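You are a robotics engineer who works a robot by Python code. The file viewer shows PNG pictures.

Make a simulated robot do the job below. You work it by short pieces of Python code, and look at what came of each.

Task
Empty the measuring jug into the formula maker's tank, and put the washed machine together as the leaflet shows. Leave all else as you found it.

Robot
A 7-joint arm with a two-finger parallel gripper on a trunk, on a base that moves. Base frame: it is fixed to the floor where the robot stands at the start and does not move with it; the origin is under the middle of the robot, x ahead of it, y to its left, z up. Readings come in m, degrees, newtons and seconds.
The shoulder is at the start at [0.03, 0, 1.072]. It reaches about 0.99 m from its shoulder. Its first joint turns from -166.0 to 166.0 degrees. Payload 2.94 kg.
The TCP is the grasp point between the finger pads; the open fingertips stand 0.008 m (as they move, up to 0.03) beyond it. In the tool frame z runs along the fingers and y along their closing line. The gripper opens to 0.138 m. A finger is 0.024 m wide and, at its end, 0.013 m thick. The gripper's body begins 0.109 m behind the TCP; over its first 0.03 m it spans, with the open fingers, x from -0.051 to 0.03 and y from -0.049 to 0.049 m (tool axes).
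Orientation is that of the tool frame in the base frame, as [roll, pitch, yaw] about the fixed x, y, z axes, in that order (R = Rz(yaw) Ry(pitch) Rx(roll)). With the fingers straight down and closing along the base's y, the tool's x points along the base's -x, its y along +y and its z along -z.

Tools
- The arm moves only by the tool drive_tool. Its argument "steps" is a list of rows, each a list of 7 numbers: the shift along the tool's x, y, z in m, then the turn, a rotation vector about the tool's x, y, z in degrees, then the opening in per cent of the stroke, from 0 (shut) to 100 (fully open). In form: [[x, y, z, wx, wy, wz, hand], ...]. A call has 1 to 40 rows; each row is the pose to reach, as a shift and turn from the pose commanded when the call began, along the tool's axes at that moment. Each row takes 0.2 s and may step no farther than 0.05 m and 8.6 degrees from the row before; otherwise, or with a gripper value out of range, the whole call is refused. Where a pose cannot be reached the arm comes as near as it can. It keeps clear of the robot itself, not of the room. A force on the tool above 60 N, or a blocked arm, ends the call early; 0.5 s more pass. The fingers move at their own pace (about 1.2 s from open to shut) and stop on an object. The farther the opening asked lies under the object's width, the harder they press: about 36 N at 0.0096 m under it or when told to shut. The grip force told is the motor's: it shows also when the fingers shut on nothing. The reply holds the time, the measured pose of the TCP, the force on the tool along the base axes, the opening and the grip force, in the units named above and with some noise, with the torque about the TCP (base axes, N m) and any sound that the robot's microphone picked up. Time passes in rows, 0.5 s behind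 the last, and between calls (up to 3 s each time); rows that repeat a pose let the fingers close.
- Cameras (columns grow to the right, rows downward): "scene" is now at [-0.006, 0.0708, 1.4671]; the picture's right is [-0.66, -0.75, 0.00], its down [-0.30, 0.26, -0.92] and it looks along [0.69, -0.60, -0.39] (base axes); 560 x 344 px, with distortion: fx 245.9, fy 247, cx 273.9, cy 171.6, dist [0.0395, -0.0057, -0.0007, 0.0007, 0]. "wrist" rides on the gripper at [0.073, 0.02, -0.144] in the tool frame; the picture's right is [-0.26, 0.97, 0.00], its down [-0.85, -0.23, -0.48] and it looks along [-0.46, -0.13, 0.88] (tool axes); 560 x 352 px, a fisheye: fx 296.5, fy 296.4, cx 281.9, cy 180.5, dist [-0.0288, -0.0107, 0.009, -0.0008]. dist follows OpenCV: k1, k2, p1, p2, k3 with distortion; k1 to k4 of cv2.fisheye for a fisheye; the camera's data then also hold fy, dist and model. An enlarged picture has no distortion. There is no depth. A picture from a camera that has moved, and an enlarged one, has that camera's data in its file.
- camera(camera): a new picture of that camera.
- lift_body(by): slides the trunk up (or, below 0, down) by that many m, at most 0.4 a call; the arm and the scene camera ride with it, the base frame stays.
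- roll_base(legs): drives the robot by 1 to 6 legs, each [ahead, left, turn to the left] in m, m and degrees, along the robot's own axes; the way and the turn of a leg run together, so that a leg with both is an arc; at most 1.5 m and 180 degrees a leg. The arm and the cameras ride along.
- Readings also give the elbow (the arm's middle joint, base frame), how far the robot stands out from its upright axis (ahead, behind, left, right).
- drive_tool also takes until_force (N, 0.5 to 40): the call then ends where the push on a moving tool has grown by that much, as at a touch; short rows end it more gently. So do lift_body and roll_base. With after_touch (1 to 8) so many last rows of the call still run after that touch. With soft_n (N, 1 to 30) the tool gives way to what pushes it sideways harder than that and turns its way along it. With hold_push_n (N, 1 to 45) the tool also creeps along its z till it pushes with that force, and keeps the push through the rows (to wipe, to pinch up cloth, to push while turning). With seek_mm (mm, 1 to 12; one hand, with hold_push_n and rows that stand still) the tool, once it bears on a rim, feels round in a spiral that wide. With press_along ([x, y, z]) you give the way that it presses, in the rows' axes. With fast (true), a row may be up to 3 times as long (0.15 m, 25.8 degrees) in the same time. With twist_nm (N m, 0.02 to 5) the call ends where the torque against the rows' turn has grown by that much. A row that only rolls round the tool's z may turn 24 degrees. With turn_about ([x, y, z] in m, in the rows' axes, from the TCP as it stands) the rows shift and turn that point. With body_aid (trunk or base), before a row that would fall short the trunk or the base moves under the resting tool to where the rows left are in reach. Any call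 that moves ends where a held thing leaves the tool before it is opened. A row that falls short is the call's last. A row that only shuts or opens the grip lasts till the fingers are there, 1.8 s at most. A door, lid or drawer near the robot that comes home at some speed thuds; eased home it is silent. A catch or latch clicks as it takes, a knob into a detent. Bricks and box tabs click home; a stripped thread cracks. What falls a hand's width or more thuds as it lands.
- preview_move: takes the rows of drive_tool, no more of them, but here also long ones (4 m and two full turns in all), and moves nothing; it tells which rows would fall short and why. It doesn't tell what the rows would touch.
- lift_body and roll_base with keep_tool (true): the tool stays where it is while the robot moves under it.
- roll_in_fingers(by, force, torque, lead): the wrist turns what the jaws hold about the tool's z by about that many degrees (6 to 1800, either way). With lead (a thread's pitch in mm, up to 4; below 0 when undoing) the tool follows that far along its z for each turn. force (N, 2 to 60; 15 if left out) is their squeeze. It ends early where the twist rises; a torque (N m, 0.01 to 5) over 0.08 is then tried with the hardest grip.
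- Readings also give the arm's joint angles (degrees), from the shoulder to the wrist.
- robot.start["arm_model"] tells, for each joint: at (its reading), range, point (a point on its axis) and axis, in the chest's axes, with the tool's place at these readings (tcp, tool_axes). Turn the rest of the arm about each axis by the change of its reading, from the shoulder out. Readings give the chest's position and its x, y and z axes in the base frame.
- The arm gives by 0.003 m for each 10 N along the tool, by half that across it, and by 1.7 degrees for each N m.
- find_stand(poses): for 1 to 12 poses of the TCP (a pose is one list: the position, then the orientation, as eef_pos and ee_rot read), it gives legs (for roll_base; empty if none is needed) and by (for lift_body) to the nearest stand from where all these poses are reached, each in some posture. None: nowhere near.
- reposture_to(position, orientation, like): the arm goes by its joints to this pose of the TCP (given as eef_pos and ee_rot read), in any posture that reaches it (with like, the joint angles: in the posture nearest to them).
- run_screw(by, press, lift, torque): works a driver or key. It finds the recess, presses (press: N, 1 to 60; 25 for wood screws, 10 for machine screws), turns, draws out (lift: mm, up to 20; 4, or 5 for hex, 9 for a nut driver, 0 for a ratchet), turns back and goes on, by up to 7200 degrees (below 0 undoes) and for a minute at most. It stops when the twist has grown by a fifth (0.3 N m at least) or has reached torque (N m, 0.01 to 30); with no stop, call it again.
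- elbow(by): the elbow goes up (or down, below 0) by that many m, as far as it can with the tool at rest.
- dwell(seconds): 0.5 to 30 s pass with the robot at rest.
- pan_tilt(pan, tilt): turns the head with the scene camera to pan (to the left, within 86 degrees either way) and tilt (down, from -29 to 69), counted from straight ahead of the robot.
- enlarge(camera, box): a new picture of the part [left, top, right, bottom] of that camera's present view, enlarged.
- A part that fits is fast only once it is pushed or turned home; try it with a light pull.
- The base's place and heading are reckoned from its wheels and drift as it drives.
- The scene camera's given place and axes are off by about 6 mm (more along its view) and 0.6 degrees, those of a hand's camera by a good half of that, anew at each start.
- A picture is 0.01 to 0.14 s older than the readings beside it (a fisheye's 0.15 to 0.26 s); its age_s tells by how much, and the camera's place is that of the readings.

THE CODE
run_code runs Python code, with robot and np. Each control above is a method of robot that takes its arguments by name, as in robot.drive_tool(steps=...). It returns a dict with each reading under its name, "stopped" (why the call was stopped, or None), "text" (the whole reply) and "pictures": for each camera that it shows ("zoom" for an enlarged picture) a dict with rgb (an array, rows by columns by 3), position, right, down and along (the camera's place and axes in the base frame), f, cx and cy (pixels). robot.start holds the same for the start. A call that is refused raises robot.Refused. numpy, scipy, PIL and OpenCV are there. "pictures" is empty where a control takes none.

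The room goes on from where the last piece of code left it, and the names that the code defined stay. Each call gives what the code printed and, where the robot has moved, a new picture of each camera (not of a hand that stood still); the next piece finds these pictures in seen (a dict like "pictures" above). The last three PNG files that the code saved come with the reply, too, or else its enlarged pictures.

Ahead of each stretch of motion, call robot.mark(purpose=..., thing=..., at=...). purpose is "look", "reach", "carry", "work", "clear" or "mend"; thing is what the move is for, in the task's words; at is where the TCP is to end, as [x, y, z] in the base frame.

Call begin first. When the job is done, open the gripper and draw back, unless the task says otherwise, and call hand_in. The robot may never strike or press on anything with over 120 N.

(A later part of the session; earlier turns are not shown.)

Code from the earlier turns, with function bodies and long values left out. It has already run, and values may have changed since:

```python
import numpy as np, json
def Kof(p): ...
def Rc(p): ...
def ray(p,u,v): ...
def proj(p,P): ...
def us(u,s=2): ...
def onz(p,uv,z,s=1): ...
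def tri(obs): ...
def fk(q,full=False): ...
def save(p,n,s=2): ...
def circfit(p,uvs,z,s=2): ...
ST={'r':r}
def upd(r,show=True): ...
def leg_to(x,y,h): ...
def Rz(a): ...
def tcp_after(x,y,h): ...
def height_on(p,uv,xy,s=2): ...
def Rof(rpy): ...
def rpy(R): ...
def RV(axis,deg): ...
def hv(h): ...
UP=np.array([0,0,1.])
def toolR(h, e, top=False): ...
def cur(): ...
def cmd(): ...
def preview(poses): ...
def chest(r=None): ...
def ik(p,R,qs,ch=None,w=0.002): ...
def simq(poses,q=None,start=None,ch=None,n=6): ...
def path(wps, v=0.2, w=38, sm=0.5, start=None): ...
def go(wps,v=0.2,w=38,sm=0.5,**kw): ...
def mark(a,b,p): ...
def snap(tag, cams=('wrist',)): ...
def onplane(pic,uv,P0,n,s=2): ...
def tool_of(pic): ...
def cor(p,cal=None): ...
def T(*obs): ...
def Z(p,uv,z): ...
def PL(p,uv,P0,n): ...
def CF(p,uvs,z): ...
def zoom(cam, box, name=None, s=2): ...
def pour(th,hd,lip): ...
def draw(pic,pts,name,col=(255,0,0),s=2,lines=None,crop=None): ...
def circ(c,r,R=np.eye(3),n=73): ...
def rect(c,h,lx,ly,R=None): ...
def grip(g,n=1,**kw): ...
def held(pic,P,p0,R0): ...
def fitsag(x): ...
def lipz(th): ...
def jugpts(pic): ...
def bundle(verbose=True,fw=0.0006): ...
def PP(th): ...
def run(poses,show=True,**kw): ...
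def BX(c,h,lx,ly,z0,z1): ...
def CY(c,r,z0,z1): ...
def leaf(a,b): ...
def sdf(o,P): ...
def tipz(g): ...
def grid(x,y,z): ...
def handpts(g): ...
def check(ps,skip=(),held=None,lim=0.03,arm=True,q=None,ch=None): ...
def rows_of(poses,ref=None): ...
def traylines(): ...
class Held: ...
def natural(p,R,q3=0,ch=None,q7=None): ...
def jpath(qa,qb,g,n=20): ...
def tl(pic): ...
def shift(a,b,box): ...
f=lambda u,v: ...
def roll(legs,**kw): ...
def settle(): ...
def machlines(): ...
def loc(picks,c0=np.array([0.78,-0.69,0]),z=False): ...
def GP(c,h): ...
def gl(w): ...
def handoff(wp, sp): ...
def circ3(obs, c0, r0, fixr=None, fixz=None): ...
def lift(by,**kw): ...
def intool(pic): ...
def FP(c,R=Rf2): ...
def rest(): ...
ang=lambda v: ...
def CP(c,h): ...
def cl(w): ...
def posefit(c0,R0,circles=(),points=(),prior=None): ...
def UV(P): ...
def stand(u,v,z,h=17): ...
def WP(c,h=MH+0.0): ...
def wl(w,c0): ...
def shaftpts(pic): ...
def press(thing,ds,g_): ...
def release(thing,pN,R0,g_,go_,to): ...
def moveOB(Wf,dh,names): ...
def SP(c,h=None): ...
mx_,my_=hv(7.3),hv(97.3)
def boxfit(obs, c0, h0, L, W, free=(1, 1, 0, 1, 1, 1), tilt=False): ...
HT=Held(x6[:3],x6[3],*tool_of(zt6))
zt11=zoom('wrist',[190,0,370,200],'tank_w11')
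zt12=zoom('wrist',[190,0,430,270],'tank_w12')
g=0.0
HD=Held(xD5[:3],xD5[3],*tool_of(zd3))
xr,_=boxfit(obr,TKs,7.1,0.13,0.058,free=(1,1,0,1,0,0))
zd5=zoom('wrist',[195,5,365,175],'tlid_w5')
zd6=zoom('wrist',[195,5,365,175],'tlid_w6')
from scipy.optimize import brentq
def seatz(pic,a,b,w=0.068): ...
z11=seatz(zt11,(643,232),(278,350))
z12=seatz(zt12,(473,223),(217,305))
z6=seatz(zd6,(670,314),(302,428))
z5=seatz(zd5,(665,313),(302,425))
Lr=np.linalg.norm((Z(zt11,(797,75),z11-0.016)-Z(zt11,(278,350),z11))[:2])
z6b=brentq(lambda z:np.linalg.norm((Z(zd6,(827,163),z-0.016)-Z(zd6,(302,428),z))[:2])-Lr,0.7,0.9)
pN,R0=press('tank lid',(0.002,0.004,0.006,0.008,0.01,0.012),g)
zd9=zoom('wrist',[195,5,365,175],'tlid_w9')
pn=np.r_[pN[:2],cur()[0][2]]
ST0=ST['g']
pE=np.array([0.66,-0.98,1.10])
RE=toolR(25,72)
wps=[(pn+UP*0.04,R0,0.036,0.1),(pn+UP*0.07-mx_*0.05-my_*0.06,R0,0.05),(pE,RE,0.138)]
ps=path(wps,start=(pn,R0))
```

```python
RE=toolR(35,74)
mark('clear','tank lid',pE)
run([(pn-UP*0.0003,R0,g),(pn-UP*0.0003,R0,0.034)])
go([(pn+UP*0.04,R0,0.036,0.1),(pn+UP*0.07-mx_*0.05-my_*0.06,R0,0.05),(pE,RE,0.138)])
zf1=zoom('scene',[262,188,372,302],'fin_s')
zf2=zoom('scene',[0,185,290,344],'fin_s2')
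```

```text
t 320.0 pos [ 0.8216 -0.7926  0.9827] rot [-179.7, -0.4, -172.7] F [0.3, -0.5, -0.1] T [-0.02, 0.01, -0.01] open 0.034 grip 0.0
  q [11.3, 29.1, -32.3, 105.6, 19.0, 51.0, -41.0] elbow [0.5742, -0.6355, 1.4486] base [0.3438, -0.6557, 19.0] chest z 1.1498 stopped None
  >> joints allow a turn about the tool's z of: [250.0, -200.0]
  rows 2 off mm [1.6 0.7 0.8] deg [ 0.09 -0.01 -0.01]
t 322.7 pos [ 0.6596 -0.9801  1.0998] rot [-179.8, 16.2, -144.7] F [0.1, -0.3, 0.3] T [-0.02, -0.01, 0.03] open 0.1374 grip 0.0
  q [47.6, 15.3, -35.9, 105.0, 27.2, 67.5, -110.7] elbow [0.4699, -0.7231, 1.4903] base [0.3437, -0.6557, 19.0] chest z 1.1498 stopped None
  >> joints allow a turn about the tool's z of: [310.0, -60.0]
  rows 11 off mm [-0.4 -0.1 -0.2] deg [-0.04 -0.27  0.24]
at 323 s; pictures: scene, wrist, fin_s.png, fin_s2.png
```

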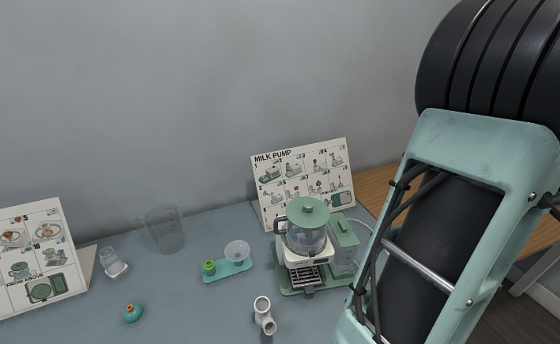

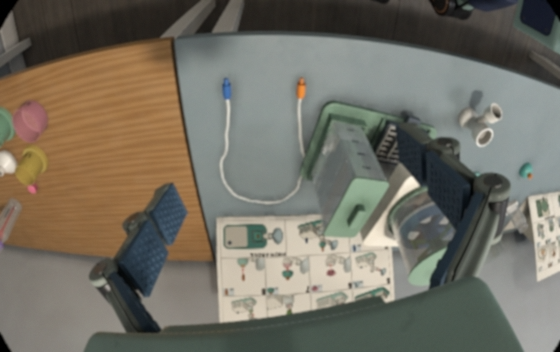

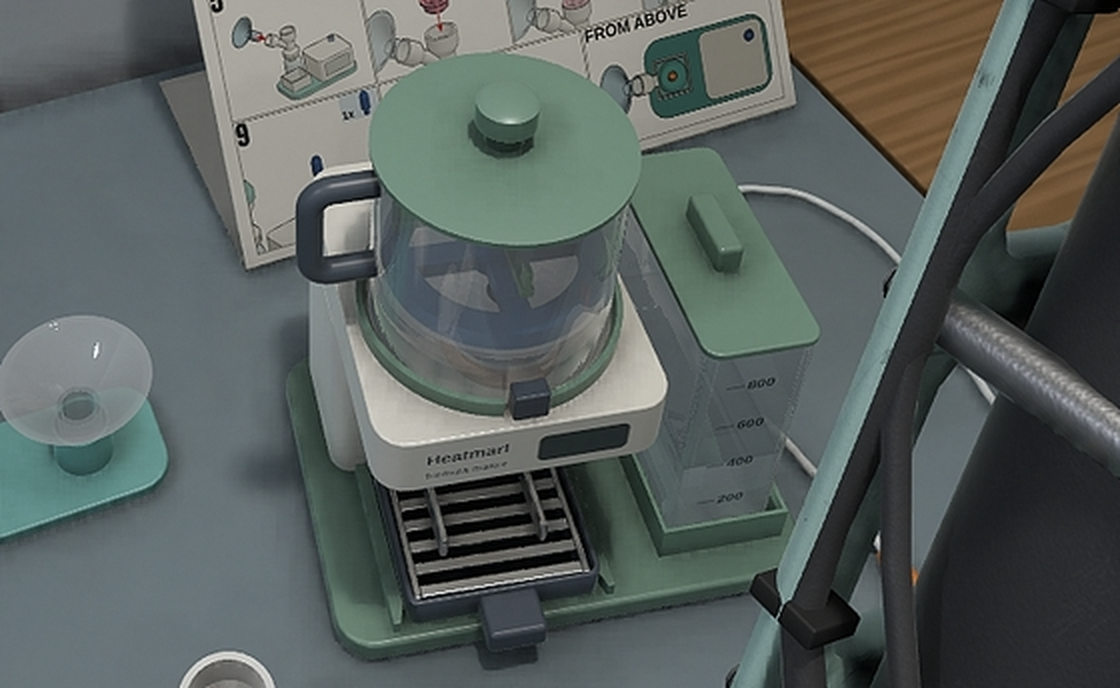

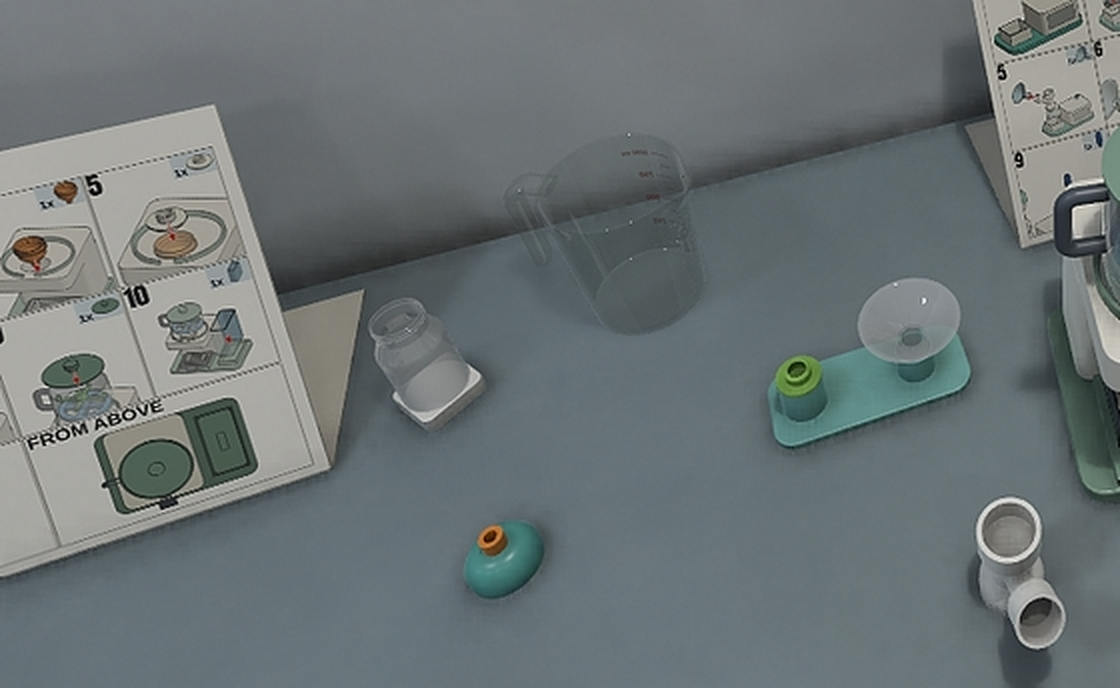

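```python
zf3=zoom('wrist',[295,95,465,290],'fin_w')
zf4=zoom('scene',[280,232,345,300],'fin_s4')
zf5=zoom('scene',[130,198,192,260],'fin_jug')
```

```text
at 323 s; pictures: fin_w.png, fin_s4.png, fin_jug.png
```

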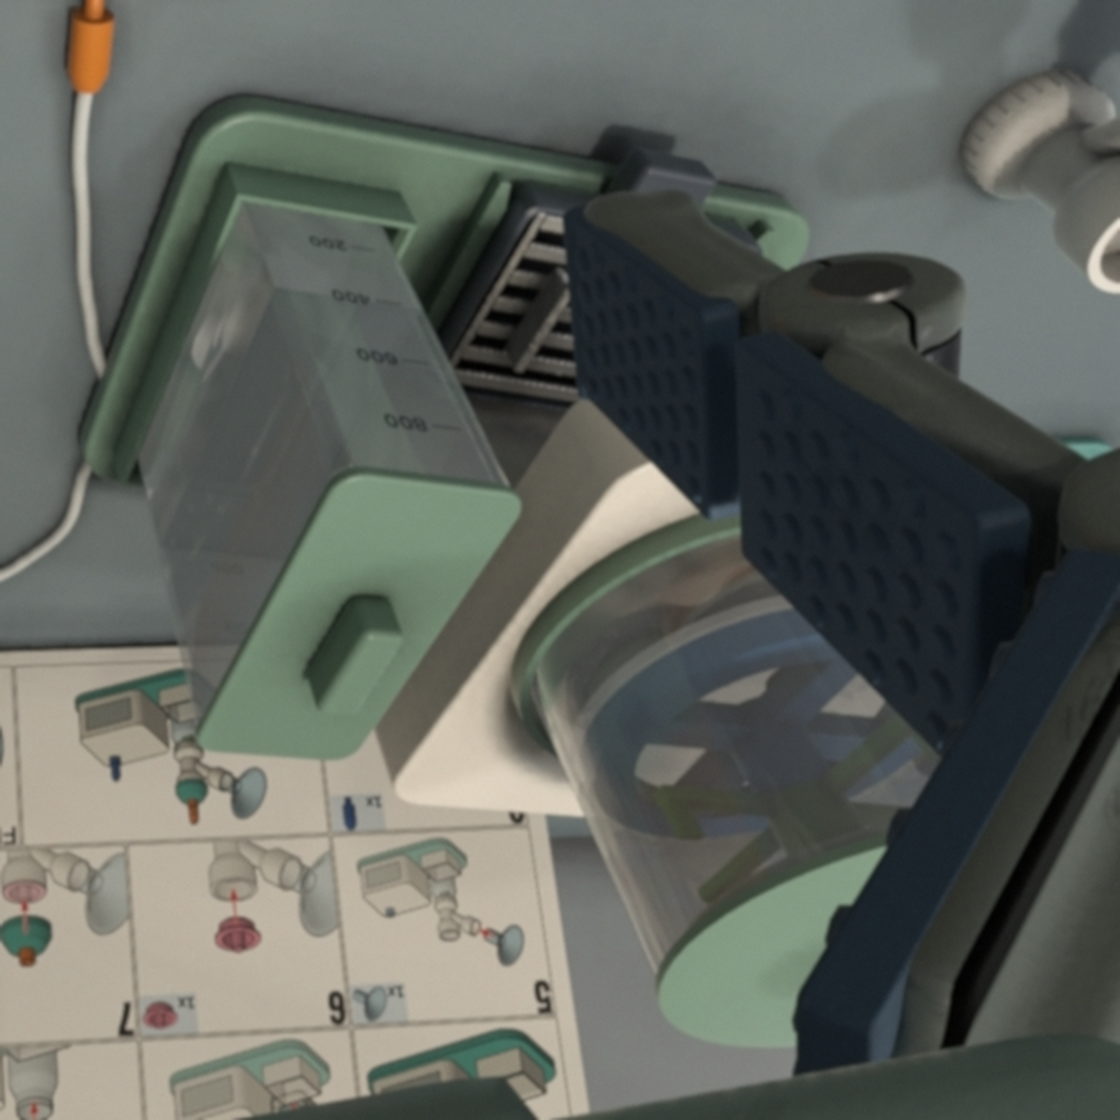

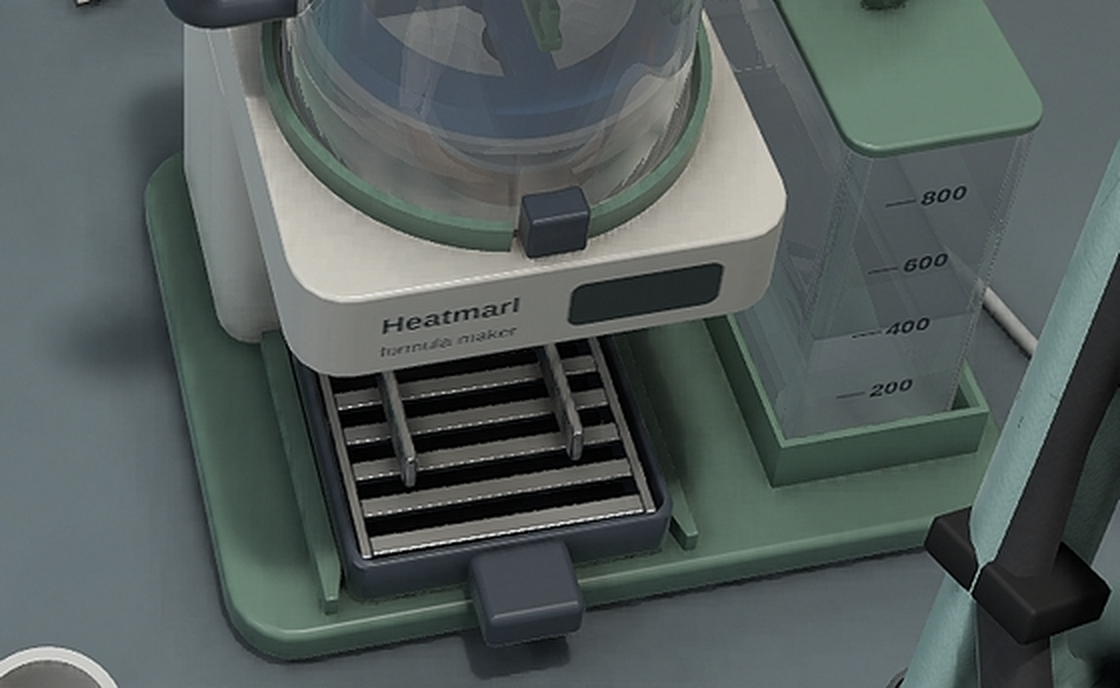

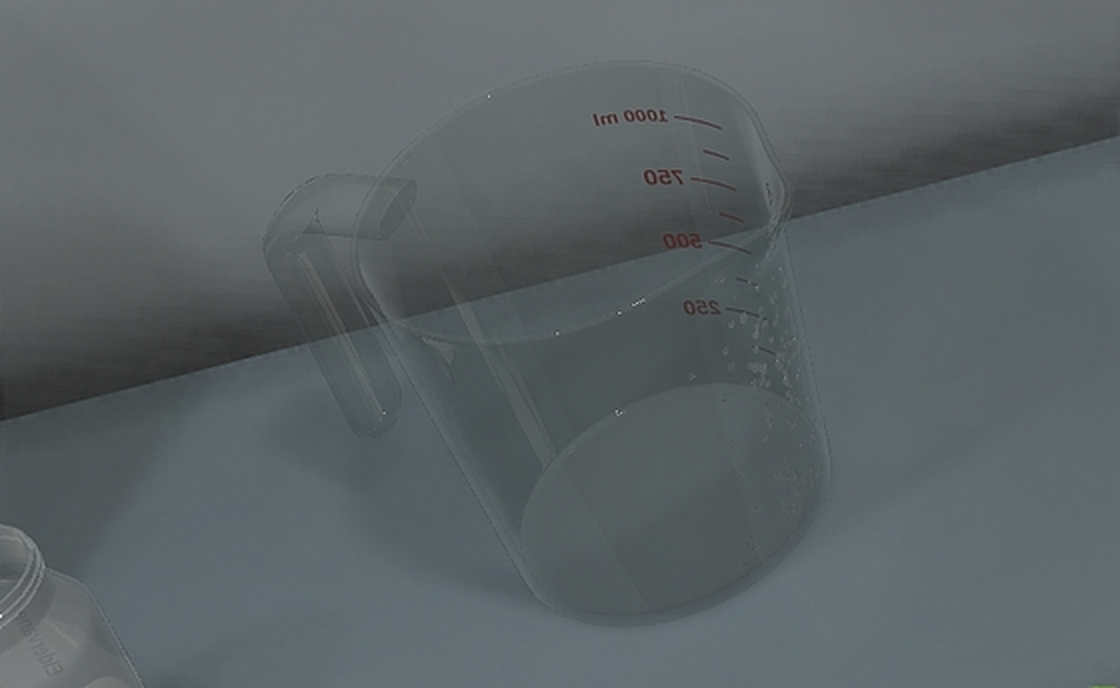

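Request:
hand_in()

```text
Handed in.
```

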